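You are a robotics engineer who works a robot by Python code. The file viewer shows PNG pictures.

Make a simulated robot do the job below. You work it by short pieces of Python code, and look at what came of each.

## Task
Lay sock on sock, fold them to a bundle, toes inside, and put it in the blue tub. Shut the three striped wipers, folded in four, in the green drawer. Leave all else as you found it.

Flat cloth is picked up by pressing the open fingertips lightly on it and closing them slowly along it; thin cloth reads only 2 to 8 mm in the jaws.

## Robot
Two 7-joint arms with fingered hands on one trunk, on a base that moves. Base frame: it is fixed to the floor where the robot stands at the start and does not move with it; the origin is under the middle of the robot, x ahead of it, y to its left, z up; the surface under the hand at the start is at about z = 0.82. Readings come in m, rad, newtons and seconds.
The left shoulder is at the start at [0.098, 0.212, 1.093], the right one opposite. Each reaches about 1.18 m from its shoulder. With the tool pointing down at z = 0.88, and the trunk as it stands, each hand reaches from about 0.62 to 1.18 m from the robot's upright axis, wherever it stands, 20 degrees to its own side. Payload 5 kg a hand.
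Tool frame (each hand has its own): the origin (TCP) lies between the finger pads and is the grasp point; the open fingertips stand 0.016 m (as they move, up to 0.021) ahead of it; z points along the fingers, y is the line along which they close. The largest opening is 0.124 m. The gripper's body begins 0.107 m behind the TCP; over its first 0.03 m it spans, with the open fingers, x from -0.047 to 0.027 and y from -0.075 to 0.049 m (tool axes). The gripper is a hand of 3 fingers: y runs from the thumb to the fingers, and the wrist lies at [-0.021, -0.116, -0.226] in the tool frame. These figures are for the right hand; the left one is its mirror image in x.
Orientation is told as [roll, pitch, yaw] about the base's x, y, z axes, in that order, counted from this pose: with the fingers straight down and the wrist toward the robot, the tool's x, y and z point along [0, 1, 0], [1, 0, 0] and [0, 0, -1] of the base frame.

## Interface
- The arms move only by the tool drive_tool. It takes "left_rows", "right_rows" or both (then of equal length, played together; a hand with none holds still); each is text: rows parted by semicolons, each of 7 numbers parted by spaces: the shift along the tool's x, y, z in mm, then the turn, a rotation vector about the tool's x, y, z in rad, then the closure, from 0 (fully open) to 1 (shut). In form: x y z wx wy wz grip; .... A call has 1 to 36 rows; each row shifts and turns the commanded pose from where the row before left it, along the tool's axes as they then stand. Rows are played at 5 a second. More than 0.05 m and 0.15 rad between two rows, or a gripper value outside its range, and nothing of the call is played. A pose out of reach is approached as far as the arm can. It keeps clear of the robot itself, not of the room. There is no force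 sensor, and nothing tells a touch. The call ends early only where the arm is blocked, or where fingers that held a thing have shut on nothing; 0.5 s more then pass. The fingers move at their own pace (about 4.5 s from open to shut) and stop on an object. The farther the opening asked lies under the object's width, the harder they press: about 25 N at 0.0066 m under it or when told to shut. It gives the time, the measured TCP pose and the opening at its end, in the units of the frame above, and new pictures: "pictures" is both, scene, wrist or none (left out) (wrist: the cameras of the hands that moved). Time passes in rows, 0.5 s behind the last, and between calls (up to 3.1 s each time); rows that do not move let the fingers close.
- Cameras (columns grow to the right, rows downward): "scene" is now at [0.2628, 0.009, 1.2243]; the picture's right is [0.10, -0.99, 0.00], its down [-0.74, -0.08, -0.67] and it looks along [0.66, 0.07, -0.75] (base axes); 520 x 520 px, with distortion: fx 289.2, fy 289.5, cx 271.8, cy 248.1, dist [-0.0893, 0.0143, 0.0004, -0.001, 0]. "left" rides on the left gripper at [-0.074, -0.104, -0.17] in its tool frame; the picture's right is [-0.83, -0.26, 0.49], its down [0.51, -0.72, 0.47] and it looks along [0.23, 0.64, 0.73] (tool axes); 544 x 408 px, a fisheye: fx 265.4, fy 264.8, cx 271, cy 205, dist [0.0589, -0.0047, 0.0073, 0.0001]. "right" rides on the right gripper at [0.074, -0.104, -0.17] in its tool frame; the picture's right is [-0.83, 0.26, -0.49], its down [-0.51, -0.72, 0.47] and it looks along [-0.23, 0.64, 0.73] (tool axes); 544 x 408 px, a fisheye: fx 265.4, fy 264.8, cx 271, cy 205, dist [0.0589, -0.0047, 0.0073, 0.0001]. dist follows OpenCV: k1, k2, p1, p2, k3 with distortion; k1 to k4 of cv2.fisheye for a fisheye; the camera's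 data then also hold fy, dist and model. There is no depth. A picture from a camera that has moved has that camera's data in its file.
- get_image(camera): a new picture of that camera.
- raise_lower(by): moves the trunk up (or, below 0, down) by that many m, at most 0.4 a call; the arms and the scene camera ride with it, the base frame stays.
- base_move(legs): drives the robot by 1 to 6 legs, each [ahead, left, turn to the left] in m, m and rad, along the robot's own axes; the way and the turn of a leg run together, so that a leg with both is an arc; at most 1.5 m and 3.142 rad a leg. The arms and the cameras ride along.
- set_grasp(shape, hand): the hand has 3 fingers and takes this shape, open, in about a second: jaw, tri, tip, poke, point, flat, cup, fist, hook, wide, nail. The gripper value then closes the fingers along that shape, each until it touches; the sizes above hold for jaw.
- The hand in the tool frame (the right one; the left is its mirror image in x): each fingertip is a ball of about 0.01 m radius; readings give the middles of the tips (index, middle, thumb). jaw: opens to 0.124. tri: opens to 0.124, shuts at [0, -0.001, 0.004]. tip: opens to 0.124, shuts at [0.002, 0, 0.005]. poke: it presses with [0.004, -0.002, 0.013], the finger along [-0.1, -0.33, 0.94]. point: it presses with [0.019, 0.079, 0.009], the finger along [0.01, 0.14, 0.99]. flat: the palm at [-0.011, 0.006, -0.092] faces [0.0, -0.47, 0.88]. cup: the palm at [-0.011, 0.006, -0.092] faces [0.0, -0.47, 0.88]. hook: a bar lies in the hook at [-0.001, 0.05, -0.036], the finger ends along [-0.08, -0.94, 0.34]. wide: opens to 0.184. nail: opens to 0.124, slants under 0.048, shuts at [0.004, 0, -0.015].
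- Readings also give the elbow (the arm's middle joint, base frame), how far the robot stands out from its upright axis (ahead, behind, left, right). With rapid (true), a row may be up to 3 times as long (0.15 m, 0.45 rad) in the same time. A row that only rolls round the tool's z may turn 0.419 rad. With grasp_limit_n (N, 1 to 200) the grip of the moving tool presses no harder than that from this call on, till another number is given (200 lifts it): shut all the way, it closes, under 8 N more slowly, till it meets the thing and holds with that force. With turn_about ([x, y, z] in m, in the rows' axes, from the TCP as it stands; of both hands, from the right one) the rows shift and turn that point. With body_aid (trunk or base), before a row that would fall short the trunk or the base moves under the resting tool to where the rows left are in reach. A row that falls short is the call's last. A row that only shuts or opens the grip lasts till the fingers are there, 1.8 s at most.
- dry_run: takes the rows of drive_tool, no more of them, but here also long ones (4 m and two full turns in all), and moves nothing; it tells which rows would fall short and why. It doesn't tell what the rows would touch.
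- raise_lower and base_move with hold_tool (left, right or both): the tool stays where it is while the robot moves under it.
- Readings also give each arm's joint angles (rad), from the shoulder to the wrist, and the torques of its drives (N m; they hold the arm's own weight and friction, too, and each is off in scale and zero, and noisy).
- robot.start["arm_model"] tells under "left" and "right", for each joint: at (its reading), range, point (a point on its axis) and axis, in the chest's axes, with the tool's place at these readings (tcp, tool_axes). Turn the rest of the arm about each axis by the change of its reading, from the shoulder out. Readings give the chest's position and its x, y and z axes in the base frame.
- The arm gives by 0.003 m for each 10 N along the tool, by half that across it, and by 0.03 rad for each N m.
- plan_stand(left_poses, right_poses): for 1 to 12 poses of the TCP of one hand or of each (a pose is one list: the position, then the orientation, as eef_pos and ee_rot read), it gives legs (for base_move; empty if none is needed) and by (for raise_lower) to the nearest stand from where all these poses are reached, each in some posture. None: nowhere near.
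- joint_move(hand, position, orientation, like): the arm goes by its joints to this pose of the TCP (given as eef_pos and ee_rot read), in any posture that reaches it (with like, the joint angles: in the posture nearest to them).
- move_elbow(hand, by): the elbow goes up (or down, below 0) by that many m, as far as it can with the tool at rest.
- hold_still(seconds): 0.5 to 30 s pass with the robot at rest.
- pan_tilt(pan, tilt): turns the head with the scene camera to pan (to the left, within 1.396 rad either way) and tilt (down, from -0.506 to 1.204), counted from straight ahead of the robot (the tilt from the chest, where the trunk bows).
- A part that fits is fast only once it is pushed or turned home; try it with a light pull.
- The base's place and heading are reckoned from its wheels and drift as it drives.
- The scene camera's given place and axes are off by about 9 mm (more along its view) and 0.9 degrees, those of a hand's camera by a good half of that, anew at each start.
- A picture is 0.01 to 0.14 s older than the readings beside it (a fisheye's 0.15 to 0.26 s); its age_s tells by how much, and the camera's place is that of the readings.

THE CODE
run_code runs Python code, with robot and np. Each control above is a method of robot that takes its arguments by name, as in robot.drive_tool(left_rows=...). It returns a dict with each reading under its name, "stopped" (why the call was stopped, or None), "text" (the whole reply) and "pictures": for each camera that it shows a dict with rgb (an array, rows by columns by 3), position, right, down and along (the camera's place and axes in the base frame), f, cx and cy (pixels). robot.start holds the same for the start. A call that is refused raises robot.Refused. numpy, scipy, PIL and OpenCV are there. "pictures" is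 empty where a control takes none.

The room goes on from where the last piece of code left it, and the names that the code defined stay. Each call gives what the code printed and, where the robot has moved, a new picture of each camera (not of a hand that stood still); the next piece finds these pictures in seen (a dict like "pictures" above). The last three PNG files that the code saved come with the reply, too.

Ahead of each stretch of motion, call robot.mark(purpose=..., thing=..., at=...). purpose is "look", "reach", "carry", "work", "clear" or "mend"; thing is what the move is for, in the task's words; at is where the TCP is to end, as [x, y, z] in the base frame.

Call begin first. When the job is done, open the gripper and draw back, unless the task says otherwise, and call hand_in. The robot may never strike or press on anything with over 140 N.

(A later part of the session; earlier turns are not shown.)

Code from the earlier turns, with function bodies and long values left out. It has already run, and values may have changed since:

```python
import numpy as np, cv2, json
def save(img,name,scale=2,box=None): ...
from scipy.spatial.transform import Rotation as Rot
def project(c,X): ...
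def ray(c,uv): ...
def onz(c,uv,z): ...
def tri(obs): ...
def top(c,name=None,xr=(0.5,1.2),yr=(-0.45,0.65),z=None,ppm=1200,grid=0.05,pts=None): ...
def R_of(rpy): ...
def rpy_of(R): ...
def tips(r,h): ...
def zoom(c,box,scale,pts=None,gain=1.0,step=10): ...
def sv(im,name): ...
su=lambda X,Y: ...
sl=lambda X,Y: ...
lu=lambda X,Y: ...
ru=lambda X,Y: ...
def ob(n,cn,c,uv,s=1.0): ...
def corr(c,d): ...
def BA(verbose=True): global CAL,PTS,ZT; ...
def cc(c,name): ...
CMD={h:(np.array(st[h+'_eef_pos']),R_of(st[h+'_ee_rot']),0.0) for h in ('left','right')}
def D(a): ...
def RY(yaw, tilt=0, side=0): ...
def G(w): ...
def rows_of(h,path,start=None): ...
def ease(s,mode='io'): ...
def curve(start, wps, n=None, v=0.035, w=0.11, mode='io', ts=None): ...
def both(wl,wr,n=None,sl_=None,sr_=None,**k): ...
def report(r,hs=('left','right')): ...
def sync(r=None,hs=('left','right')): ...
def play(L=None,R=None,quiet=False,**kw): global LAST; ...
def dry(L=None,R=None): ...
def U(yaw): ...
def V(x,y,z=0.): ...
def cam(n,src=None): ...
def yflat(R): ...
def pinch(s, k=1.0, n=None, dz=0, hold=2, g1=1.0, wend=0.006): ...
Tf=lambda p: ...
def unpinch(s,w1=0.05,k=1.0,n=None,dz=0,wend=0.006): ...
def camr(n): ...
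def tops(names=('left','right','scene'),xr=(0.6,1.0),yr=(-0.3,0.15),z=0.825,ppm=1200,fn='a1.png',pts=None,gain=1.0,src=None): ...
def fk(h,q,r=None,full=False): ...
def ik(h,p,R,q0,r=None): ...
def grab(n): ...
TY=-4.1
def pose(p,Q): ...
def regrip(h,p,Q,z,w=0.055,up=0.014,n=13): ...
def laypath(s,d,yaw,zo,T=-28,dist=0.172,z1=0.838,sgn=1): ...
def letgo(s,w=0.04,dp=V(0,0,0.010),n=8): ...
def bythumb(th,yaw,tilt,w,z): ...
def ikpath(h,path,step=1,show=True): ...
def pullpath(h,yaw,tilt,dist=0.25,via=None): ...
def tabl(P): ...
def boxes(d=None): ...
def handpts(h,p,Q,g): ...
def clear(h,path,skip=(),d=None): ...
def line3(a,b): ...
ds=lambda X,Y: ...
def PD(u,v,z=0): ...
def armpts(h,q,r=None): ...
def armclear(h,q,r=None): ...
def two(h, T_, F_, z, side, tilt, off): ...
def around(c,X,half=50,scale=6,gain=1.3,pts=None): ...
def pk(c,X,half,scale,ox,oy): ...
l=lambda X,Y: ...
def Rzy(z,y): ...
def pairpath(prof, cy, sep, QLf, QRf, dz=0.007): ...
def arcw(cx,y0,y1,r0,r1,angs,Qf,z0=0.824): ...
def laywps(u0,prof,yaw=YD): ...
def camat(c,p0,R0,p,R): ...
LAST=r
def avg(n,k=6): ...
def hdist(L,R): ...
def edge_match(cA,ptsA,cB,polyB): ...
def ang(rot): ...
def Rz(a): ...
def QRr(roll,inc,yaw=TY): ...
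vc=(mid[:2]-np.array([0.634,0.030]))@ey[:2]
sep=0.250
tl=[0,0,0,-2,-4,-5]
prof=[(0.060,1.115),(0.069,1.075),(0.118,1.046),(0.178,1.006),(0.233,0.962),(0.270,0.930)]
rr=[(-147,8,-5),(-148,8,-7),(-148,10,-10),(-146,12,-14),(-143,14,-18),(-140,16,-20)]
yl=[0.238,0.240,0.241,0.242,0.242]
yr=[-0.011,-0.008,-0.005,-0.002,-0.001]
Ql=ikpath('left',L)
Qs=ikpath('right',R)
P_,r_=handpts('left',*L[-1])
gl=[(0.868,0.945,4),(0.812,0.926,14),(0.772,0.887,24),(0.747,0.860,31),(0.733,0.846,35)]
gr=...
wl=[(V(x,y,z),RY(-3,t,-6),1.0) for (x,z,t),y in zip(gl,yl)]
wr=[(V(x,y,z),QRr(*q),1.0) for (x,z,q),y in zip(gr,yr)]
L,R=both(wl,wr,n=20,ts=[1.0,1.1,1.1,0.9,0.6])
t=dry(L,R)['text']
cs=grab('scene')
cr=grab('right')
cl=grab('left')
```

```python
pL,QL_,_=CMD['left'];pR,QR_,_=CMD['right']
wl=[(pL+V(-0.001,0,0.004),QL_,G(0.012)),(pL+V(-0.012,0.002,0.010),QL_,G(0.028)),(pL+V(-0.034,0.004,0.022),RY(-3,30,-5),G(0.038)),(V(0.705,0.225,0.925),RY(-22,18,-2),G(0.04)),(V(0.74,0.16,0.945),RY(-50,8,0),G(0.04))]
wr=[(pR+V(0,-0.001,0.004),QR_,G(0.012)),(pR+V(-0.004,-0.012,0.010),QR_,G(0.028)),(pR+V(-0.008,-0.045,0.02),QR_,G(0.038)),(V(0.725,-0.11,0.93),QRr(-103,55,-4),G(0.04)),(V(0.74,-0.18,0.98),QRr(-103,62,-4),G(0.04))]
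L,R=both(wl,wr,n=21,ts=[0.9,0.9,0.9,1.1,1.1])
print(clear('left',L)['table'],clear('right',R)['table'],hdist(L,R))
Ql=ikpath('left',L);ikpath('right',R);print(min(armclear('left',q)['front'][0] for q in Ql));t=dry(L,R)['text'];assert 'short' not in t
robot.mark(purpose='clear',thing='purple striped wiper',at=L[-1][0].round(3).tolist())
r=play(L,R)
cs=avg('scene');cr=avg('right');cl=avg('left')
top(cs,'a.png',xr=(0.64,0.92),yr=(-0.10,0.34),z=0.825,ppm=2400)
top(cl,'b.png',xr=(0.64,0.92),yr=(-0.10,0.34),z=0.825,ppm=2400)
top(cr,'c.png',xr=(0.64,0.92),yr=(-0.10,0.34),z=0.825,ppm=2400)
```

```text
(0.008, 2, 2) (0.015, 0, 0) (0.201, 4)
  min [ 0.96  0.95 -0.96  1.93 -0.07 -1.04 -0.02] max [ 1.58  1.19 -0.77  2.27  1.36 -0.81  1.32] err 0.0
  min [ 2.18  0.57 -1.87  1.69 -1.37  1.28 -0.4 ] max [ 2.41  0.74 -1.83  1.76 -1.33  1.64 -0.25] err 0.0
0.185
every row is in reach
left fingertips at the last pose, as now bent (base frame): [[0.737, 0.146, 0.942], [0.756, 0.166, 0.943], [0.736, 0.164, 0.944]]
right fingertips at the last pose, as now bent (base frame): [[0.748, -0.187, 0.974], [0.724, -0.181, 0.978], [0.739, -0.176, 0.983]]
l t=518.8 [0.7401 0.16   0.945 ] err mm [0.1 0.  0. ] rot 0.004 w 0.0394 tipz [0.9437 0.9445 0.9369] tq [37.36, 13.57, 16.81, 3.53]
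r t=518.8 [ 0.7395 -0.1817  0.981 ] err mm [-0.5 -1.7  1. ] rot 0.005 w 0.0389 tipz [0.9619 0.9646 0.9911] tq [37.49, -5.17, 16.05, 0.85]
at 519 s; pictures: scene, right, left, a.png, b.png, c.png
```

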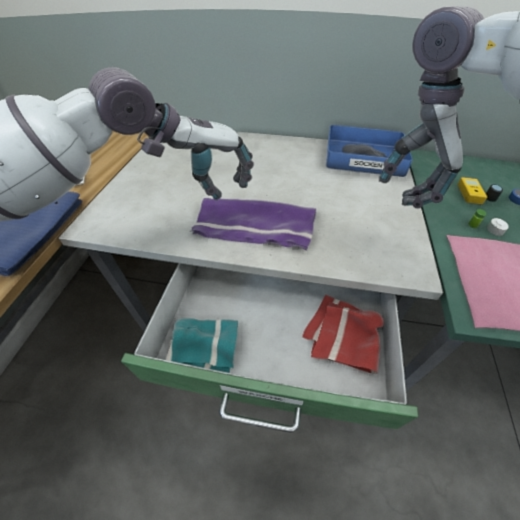

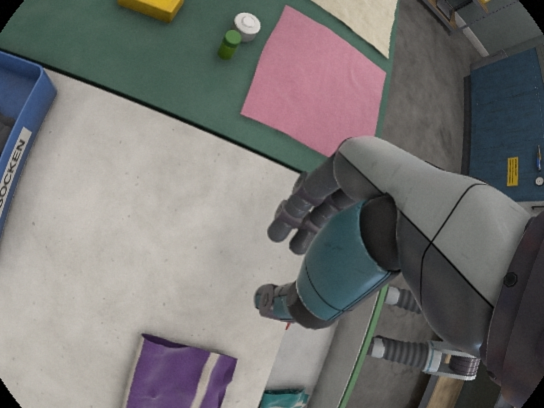

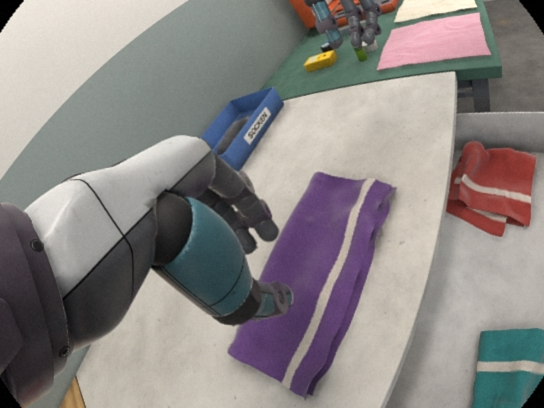

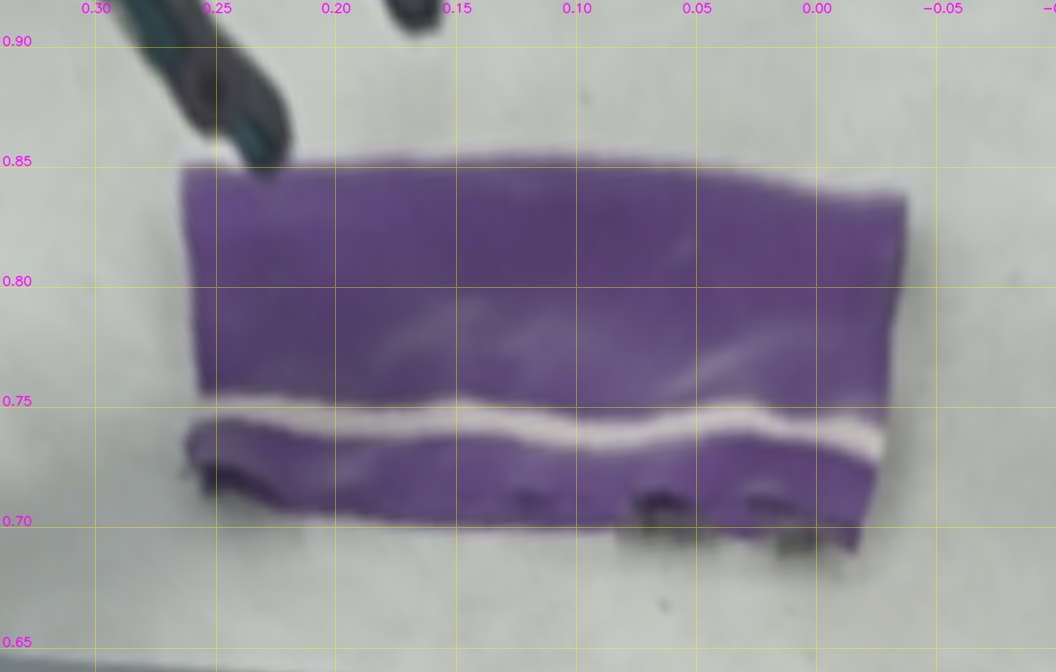

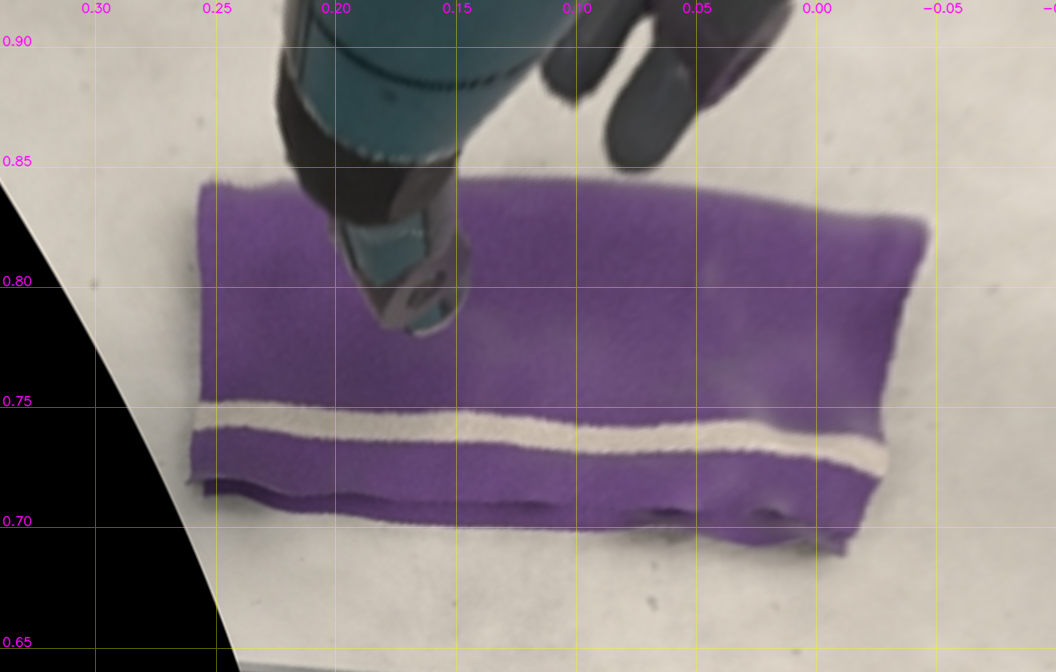

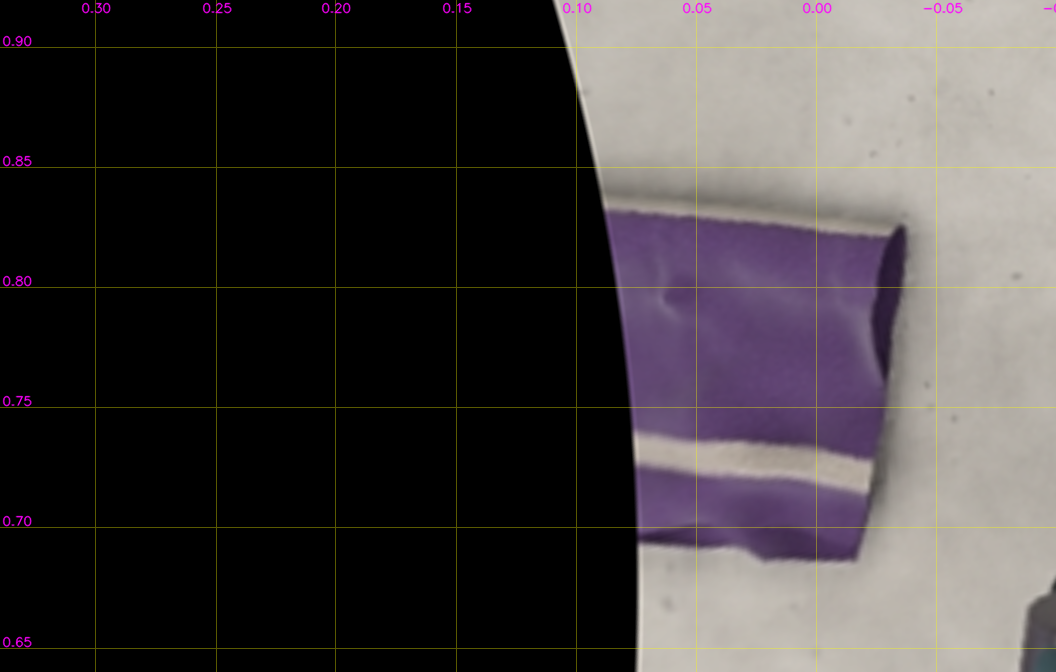

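```python
E=V(0.757,-0.028,0);yw=-99;nL=-U(yw)
th=E+nL*0.060
s0=bythumb(th,yw,0.6,0.04,0.8255);print(s0[0])
L=curve(CMD['left'],[(V(0.755,0.05,0.905),RY(-84,3),G(0.04)),(s0[0]+V(0,0.002,0.028),s0[1],G(0.04)),(s0[0]+V(0,0,0.008),s0[1],G(0.04))],n=13,ts=[1.0,0.8,0.4])
L+=[(s0[0]+V(0,0,0.004),s0[1],s0[2]),s0,s0]
print(clear('left',L)['table'],hdist(L,[CMD['right']]*len(L)));Ql=ikpath('left',L);print(armclear('left',Ql[-1]));t=dry(L=L)['text'];assert 'short' not in t
robot.mark(purpose='reach',thing='purple striped wiper',at=s0[0].round(3).tolist())
r=play(L=L)
cs=avg('scene');cr=avg('right');cl=avg('left')
T=tips(LAST,'left');print(T)
sv(np.hstack([around(cl,s0[0],70,6,gain=1.3),around(cr,s0[0],70,6,gain=1.3)]),'a.png')
sv(around(cs,s0[0],45,10,gain=1.3),'b.png')
```

```text
[0.7615 0.0006 0.8255]
(-0.008, 15, 0) (0.092, 9)
  min [ 1.63  0.51 -1.14  1.45  1.41 -1.32 -0.94] max [ 1.68  0.94 -1.02  1.9   1.69 -1.03 -0.08] err 0.0
{'front': (0.25, 0), 'handle': (0.402, 2), 'table': (0.209, 3), 'sideL': (0.249, 3), 'sideR': (0.461, 8)}
every row is in reach
left fingertips at the last pose, as now bent (base frame): [[0.747, -0.026, 0.821], [0.772, -0.03, 0.821], [0.766, 0.032, 0.822]]
l t=522.1 [0.761  0.0016 0.8317] err mm [-0.5  1.   6.2] rot 0.006 w 0.0403 tipz [0.8265 0.8272 0.8284] tq [41.45, 3.52, 11.21, 3.89]
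[[ 0.7476 -0.0255  0.8265]
 [ 0.7722 -0.0305  0.8272]
 [ 0.7657  0.0311  0.8284]]
at 522 s; pictures: scene, left, a.png, b.png
```

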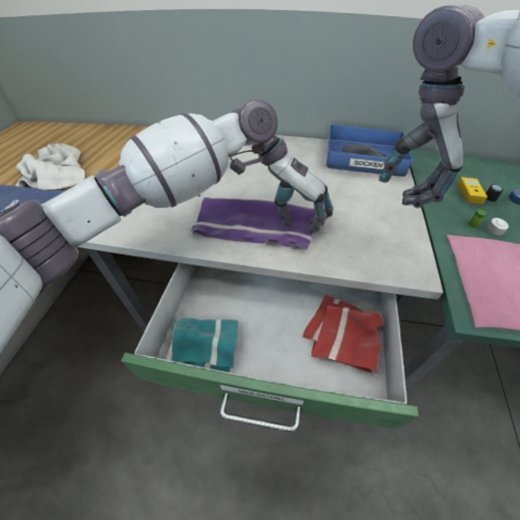

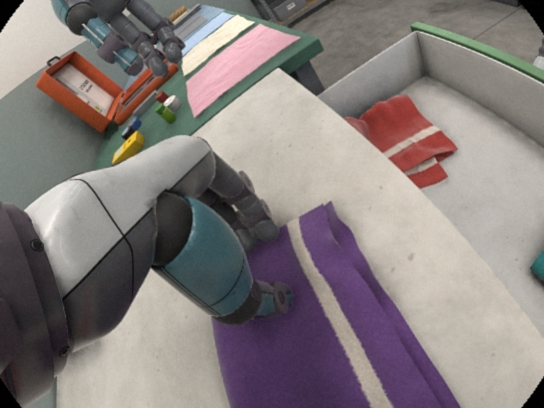

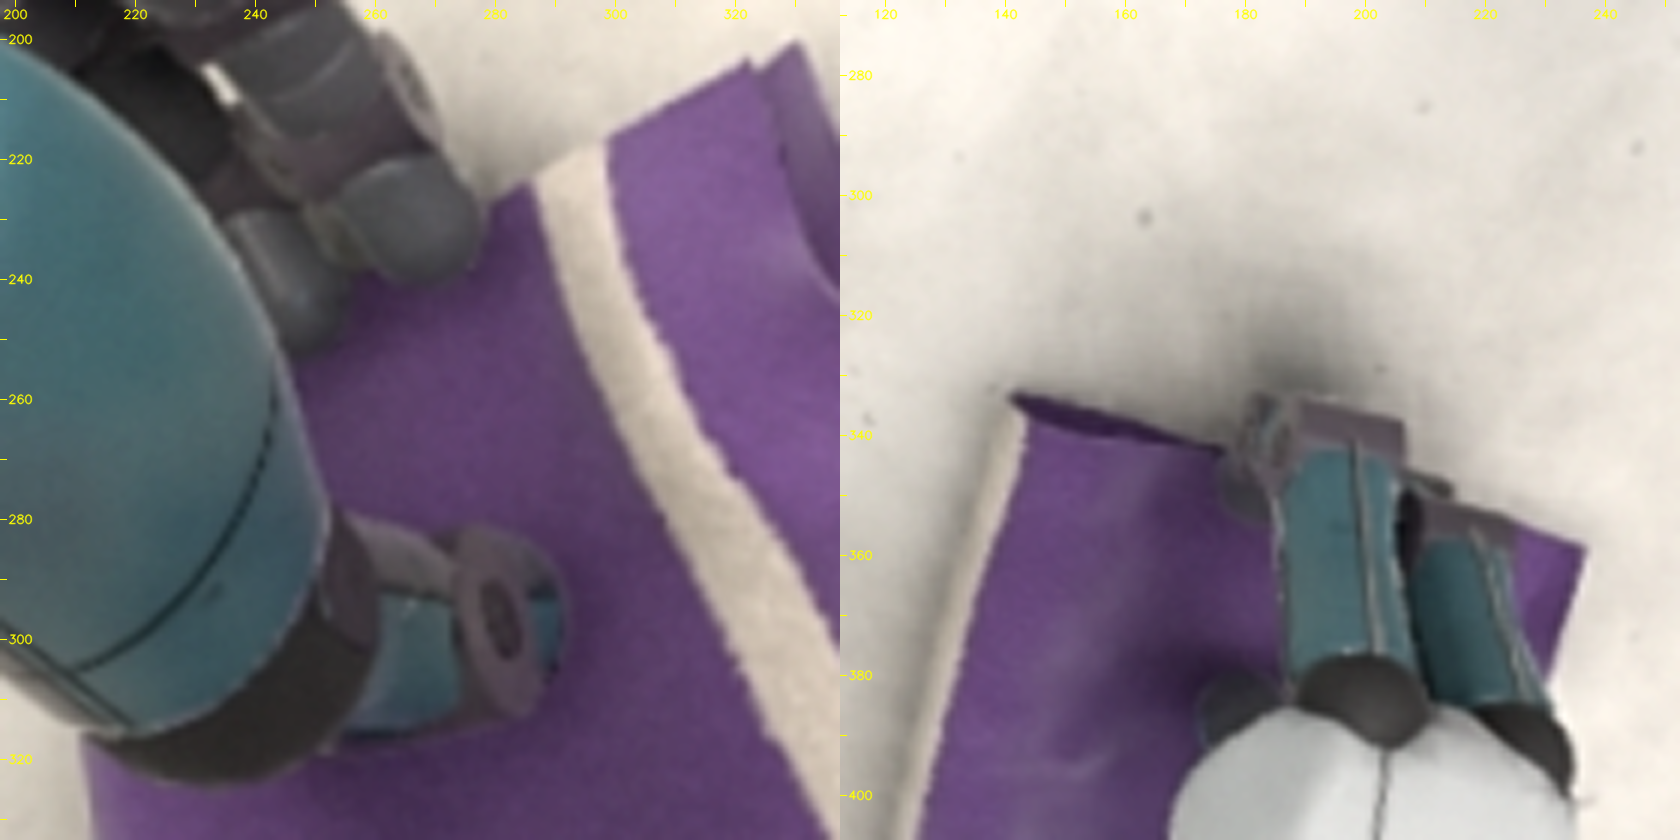

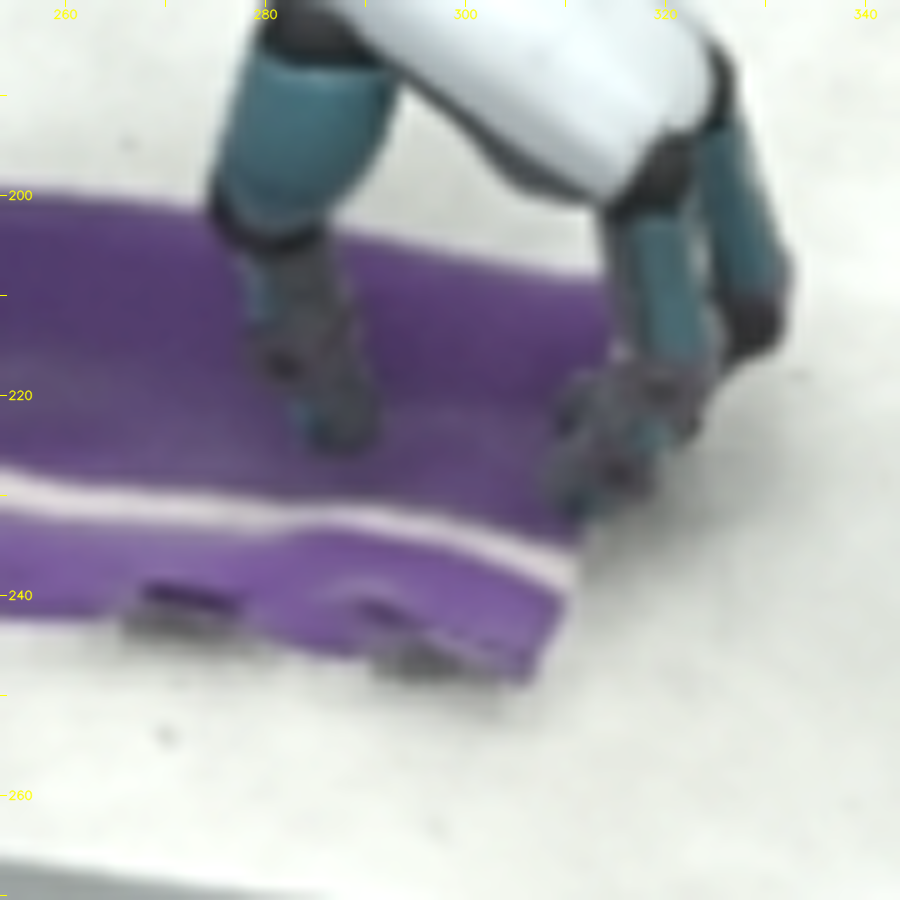

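```python
robot.mark(purpose='work',thing='purple striped wiper',at=[0.776,0.215,0.845])
L=pinch(CMD['left'],k=-0.7,n=10)
r=play(L=L);print(CMD['left'][0])
cs=grab('scene');cr=grab('right');cl=grab('left');P=CMD['left'][0]
sv(np.hstack([around(cl,P,70,6,gain=1.3),around(cr,P,70,6,gain=1.3)]),'a.png')
sv(around(cs,P,45,10,gain=1.3),'b.png')
```

```text
l t=524.6 [0.7629 0.0112 0.8305] err mm [-0.5 -1.2  5. ] rot 0.008 w 0.0133 tipz [0.8262 0.828  0.8304] tq [42.1, 5.62, 12.69, 3.47]
[0.7634 0.0124 0.8255]
at 525 s; pictures: scene, left, a.png, b.png
```

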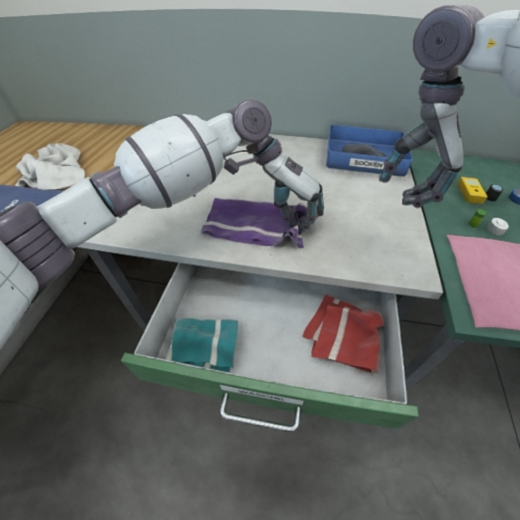

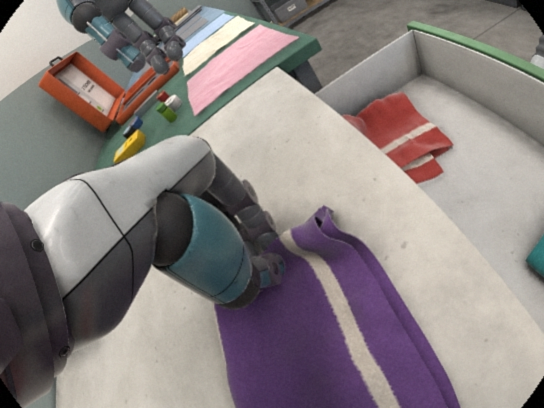

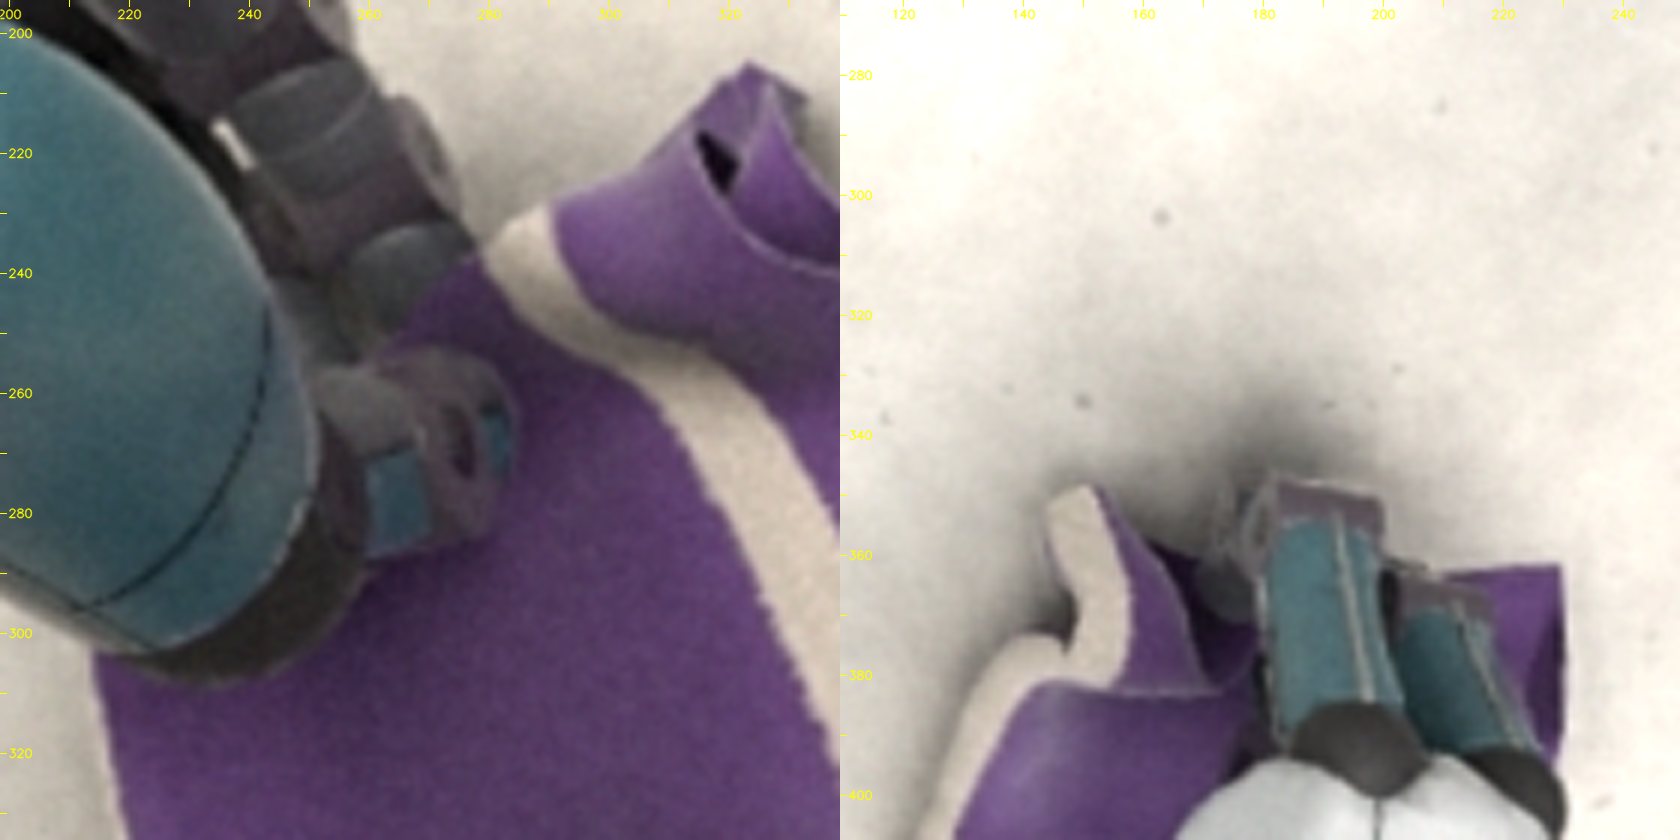

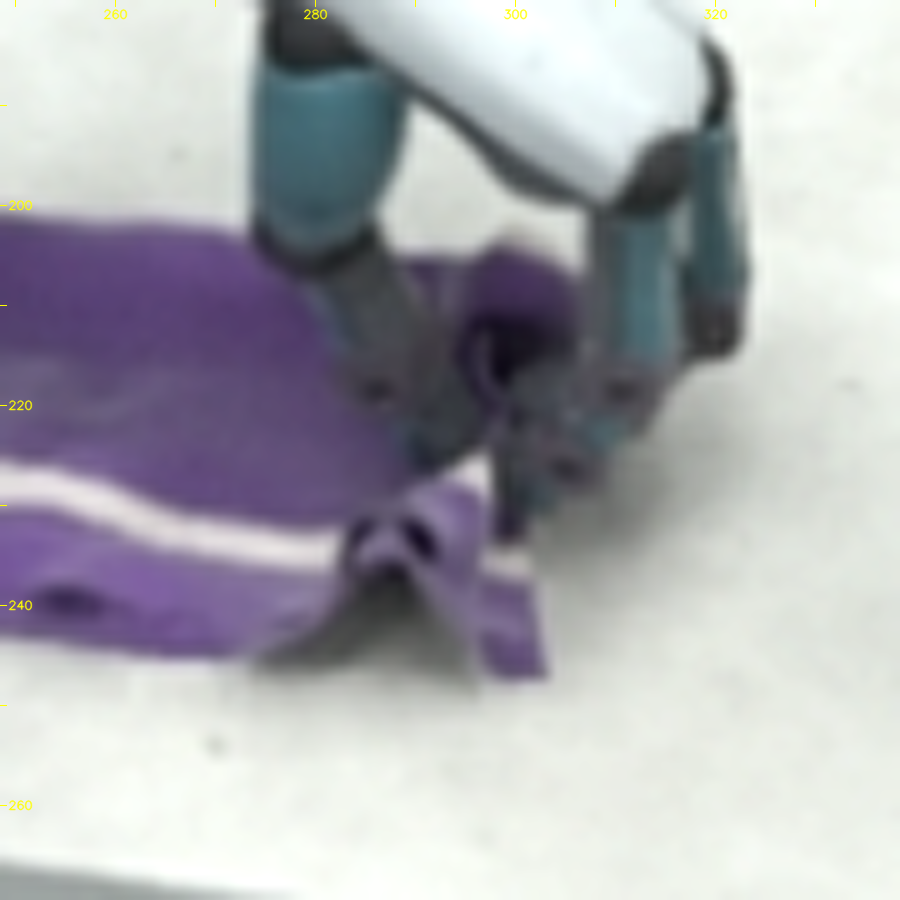

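```python
cs=avg('scene');cl=avg('left');cr=avg('right')
top(cs,'a.png',xr=(0.64,0.92),yr=(-0.10,0.34),z=0.825,ppm=2400)
top(cl,'b.png',xr=(0.64,0.92),yr=(-0.10,0.34),z=0.825,ppm=2400)
top(cr,'c.png',xr=(0.64,0.92),yr=(-0.10,0.34),z=0.825,ppm=2400)
```

```text
at 525 s; pictures: a.png, b.png, c.png
```

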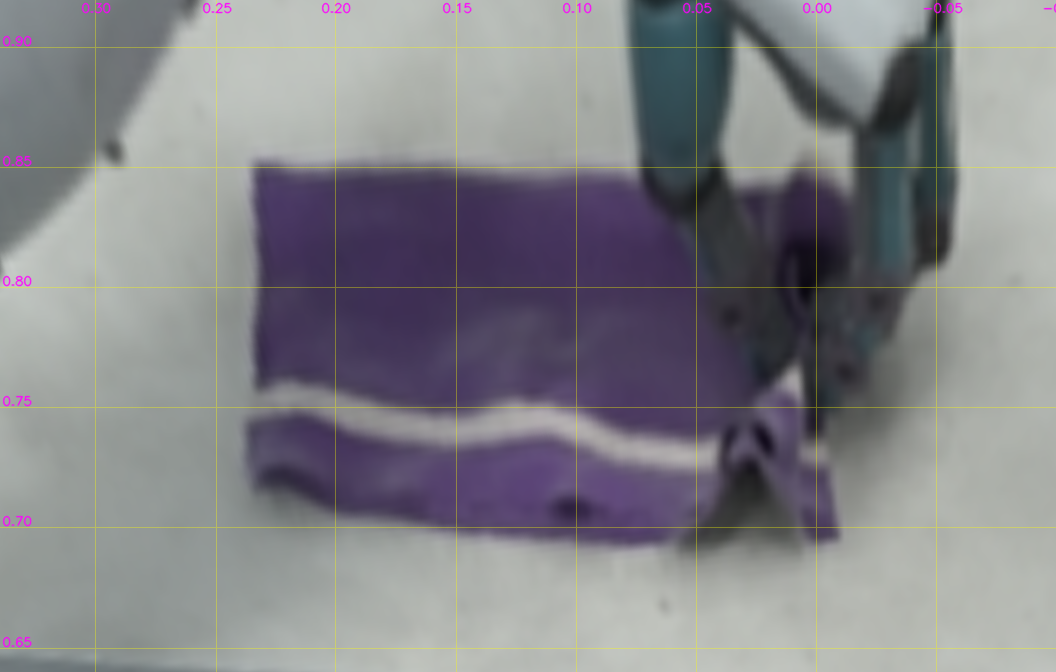

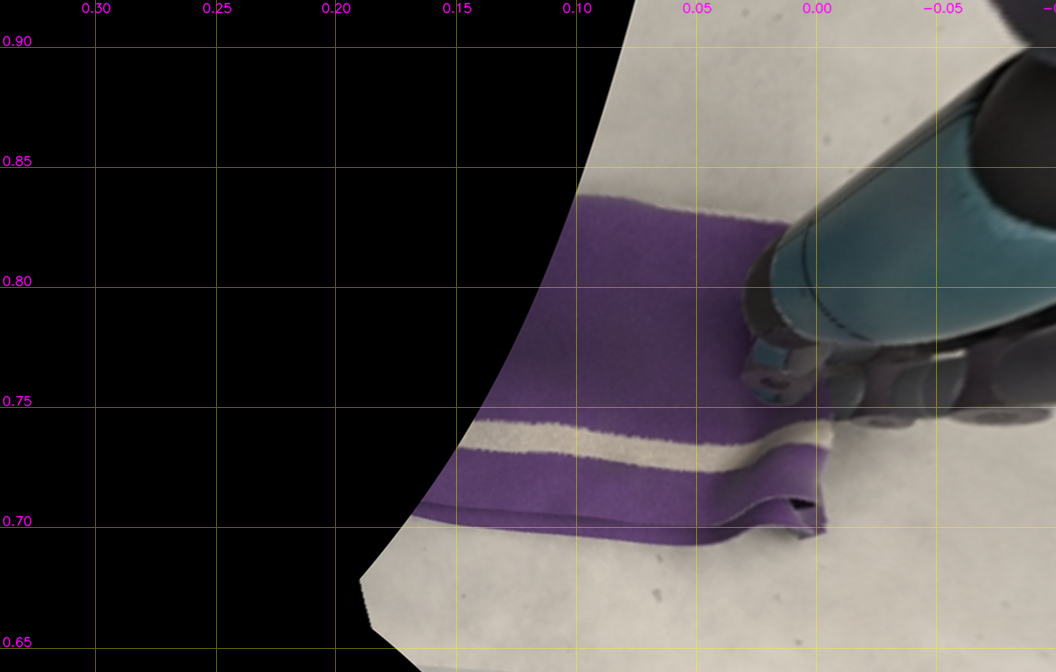

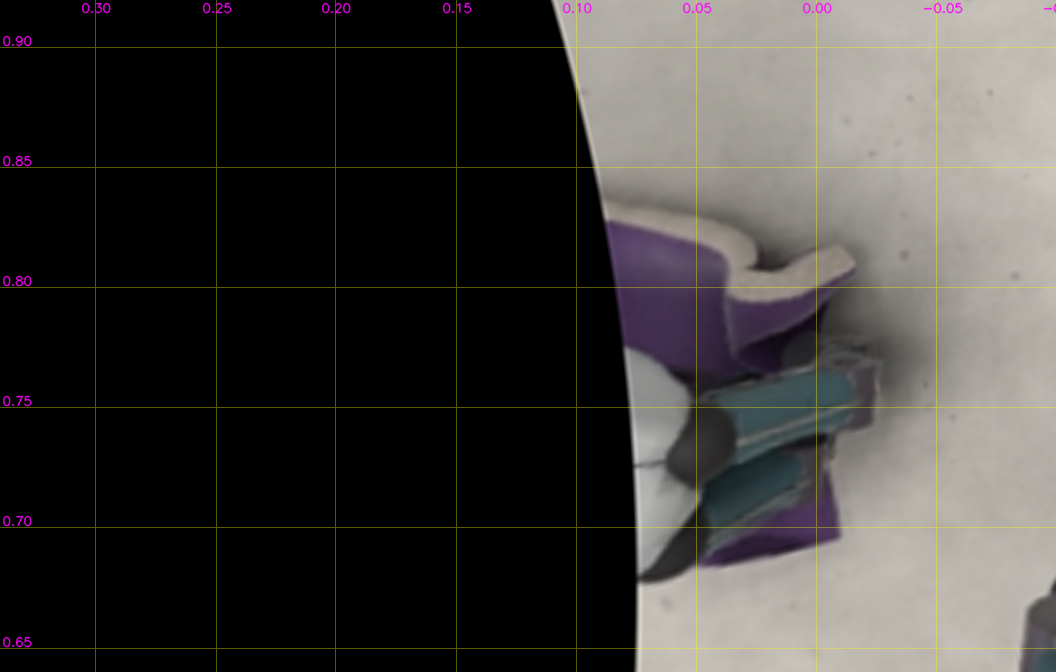

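```python
pf=[(0.7645,0.022,0.860,-98,3),(0.7675,0.055,0.892,-97,11),(0.771,0.098,0.903,-95,22),(0.774,0.133,0.887,-93,34),(0.776,0.154,0.862,-91,44)]
L=curve(CMD['left'],[(V(x,y,z),RY(yw_,t),1.0) for x,y,z,yw_,t in pf],n=17,ts=[0.9,1.0,1.0,1.0,1.0])
print(clear('left',L[3:])['table'],clear('left',L[-1:]));Ql=ikpath('left',L);print(armclear('left',Ql[-1]),armpts('left',Ql[-1])[[0,4,8]].round(3));t=dry(L=L)['text'];assert 'short' not in t
r=play(L=L)
cs=avg('scene');cl=avg('left');cr=avg('right')
sv(zoom(cs,(170,170,310,260),11,gain=1.4),'a.png')
sv(np.hstack([around(cl,CMD['left'][0],100,4,gain=1.3),zoom(cr,(100,208,300,408),4,gain=1.3)]),'b.png')
```

```text
(0.023, 13, 2) {'front': (0.286, 0, 11), 'handle': (0.391, 0, 0), 'table': (0.023, 0, 2), 'sideL': (0.141, 0, 11), 'sideR': (0.382, 0, 0)}
  min [ 1.31  0.52 -1.13  1.29  1.69 -1.31 -1.44] max [ 1.67  0.7  -0.69  1.47  2.3  -1.29 -0.94] err 0.0
{'front': (0.224, 2), 'handle': (0.405, 10), 'table': (0.119, 5), 'sideL': (0.221, 6), 'sideR': (0.629, 9)} [[0.371 0.497 0.927]
 [0.586 0.445 0.935]
 [0.802 0.394 0.944]]
every row is in reach
left fingertips at the last pose, as now bent (base frame): [[0.766, 0.141, 0.87], [0.79, 0.142, 0.87], [0.771, 0.159, 0.858]]
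l t=528.5 [0.7755 0.1543 0.8626] err mm [-0.5  0.3  0.6] rot 0.005 w 0.007 tipz [0.8692 0.8685 0.8581] tq [41.37, 18.4, 13.42, 7.3]
at 529 s; pictures: scene, left, a.png, b.png
```

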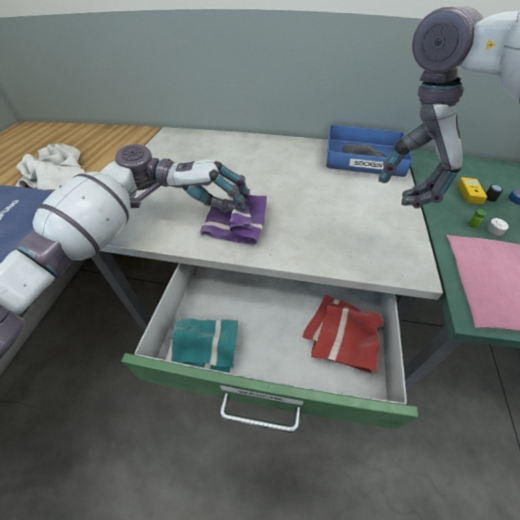

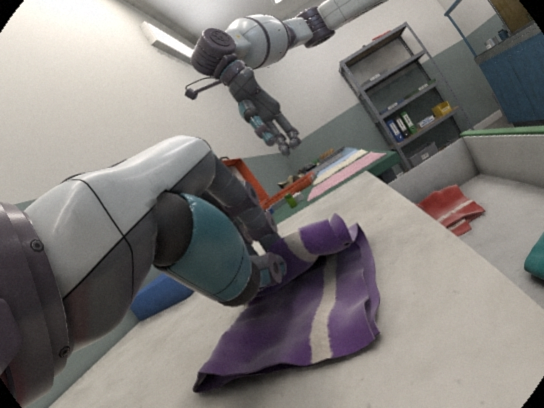

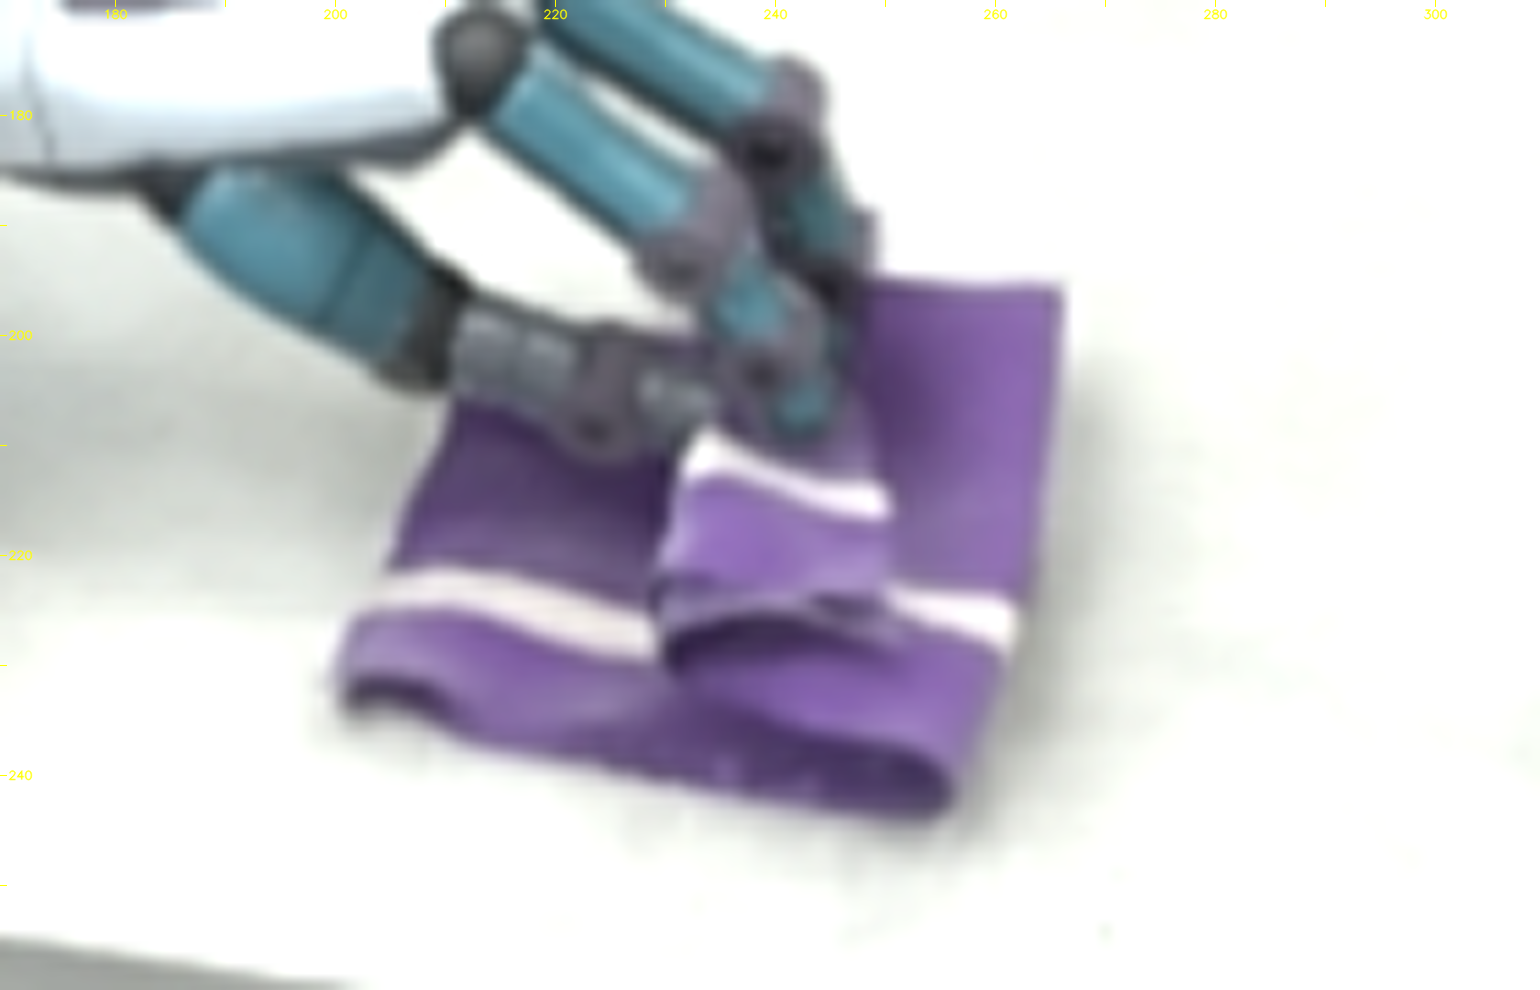

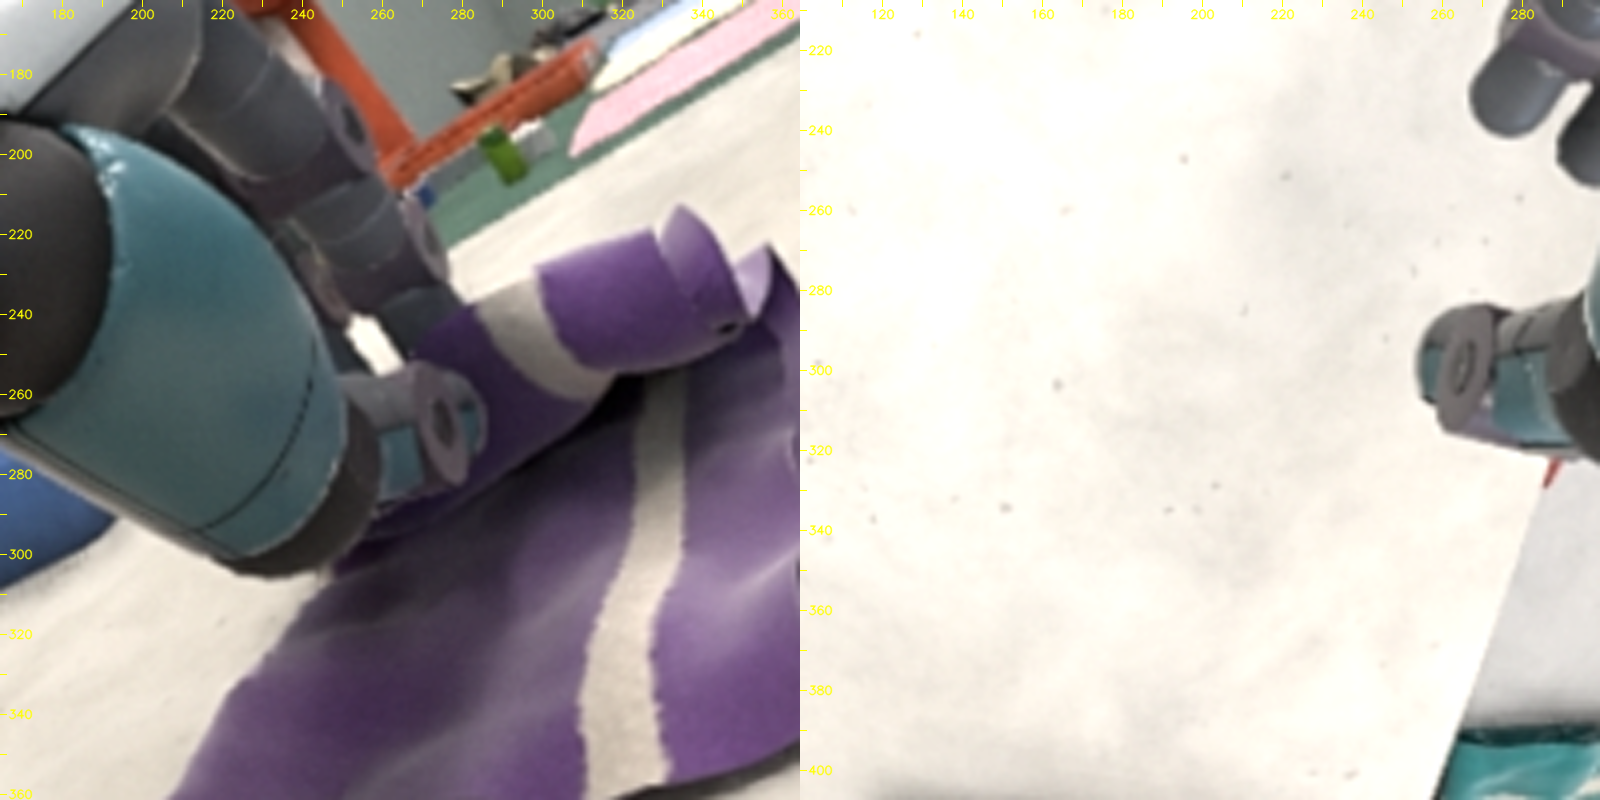

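```python
print('crease near',onz(cs,(256,242),0.828),'far',onz(cs,(266,195.5),0.835),'mid',onz(cs,(262,226),0.833))
print('left near',onz(cs,(200.5,234),0.823),'left mid',onz(cs,(204,223),0.826),onz(cs,(210,207),0.826))
print('left cam: near-left',onz(cl,(380,337),0.823),'far-left',onz(cl,(194,390),0.821))
print('flap edge near',tri([(cs,(250.5,224)),(cl,(328,219))]),tri([(cs,(251.5,228)),(cl,(335,213))]))
print('apex near',tri([(cs,(229.5,227)),(cl,(349,243))]))
print('crease near',tri([(cs,(256,241)),(cl,(358,226))]))
top(cs,'a.png',xr=(0.66,0.90),yr=(0.02,0.30),z=0.828,ppm=3600)
```

```text
crease near [[0.6991 0.099  0.828 ]] far [[0.8637 0.0947 0.835 ]] mid [[0.748  0.0911 0.833 ]]
left near [[0.7159 0.2357 0.823 ]] left mid [[0.7512 0.2359 0.826 ]] [[0.8124 0.236  0.826 ]]
left cam: near-left [[0.7161 0.2434 0.823 ]] far-left [[0.8497 0.2279 0.821 ]]
flap edge near (array([0.7191, 0.1137, 0.8608]), [0.0028, 0.0028]) (array([0.7097, 0.1097, 0.8601]), [0.001, 0.001])
apex near (array([0.7132, 0.1629, 0.8497]), [0.0047, 0.0047])
crease near (array([0.6964, 0.0985, 0.8339]), [0.0002, 0.0002])
at 529 s; pictures: a.png
```

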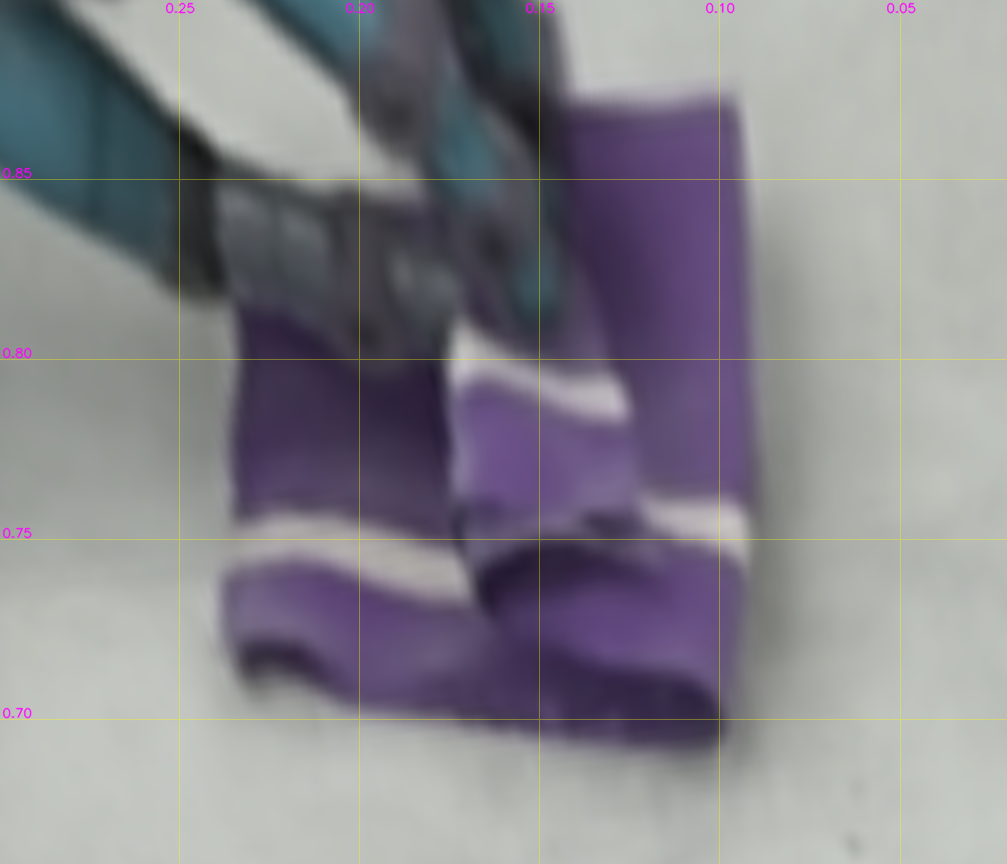

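```python
def fpose(x,yf,zf,tilt,w,yaw=-91):
    Q=RY(yaw,tilt);return (V(x,yf,zf)-Q[:,1]*(w/2+0.01)-Q[:,2]*0.005,Q,G(w))
wp=[fpose(0.776,0.143,0.867,36,0.014),fpose(0.776,0.149,0.860,20,0.028),fpose(0.776,0.172,0.846,3,0.044),fpose(0.776,0.205,0.845,0,0.052),fpose(0.776,0.228,0.862,0,0.052),fpose(0.774,0.225,0.905,0.6,0.052)]
L=curve(CMD['left'],wp,n=19,ts=[0.8,1.0,1.2,1.0,0.7,0.9])
for s in L:
    P_,r_=handpts('left',*s);print(s[0].round(3),round((1-s[2])*0.124,3),P_[0,1:].round(3),P_[2,1:].round(3))
print(max(Rot.from_matrix(a[1].T@b[1]).magnitude() for a,b in zip([CMD['left']]+L,L)));t=dry(L=L)['text'];assert 'short' not in t
```

```text
[0.776 0.155 0.862] 0.003 [0.143 0.866] [0.161 0.852]
[0.776 0.156 0.862] 0.006 [0.143 0.866] [0.164 0.851]
[0.776 0.158 0.861] 0.011 [0.143 0.867] [0.168 0.85 ]
[0.776 0.161 0.861] 0.015 [0.143 0.867] [0.173 0.848]
[0.776 0.164 0.86 ] 0.019 [0.145 0.865] [0.18  0.847]
[0.776 0.169 0.858] 0.024 [0.147 0.863] [0.187 0.846]
[0.776 0.175 0.856] 0.029 [0.15  0.859] [0.197 0.845]
[0.776 0.183 0.853] 0.034 [0.155 0.855] [0.208 0.844]
[0.777 0.193 0.851] 0.039 [0.163 0.85 ] [0.221 0.843]
[0.777 0.204 0.849] 0.044 [0.172 0.846] [0.236 0.845]
[0.777 0.217 0.849] 0.047 [0.183 0.846] [0.25  0.845]
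[0.777 0.231 0.85 ] 0.05 [0.196 0.845] [0.266 0.846]
[0.777 0.244 0.85 ] 0.052 [0.208 0.845] [0.28  0.847]
[0.777 0.258 0.858] 0.052 [0.222 0.853] [0.294 0.855]
[0.777 0.264 0.867] 0.052 [0.228 0.862] [0.3   0.864]
[0.776 0.264 0.878] 0.052 [0.228 0.873] [0.3   0.875]
[0.776 0.263 0.889] 0.052 [0.228 0.884] [0.299 0.886]
[0.775 0.262 0.9  ] 0.052 [0.227 0.895] [0.298 0.897]
[0.775 0.261 0.91 ] 0.052 [0.225 0.905] [0.297 0.906]
0.09572571545296481
every row is in reach
left fingertips at the last pose, as now bent (base frame): [[0.765, 0.247, 0.905], [0.79, 0.249, 0.906], [0.77, 0.267, 0.909]]
at 529 s; pictures: scene
```

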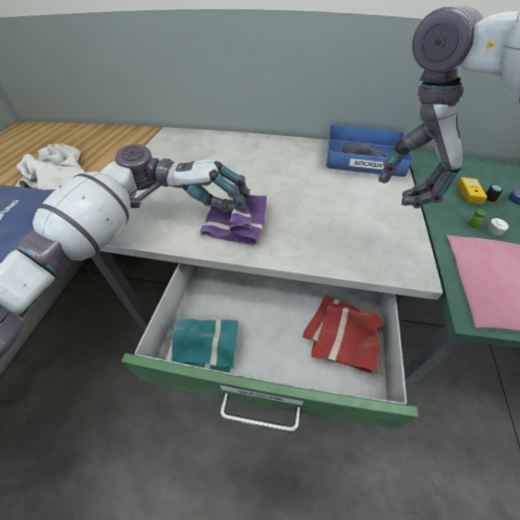

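```python
robot.mark(purpose='clear',thing='purple striped wiper',at=L[-1][0].round(3).tolist())
r=play(L=L)
cs=avg('scene');cl=avg('left');cr=avg('right')
sv(zoom(cs,(170,170,310,260),11,gain=1.4),'a.png')
top(cl,'b.png',xr=(0.66,0.90),yr=(0.02,0.30),z=0.828,ppm=3600)
```

```text
l t=533.0 [0.7747 0.2613 0.9098] err mm [0.1 0.3 0.2] rot 0.003 w 0.0502 tipz [0.9051 0.9049 0.9044] tq [42.7, 12.46, 16.32, 3.35]
at 533 s; pictures: scene, left, a.png, b.png
```

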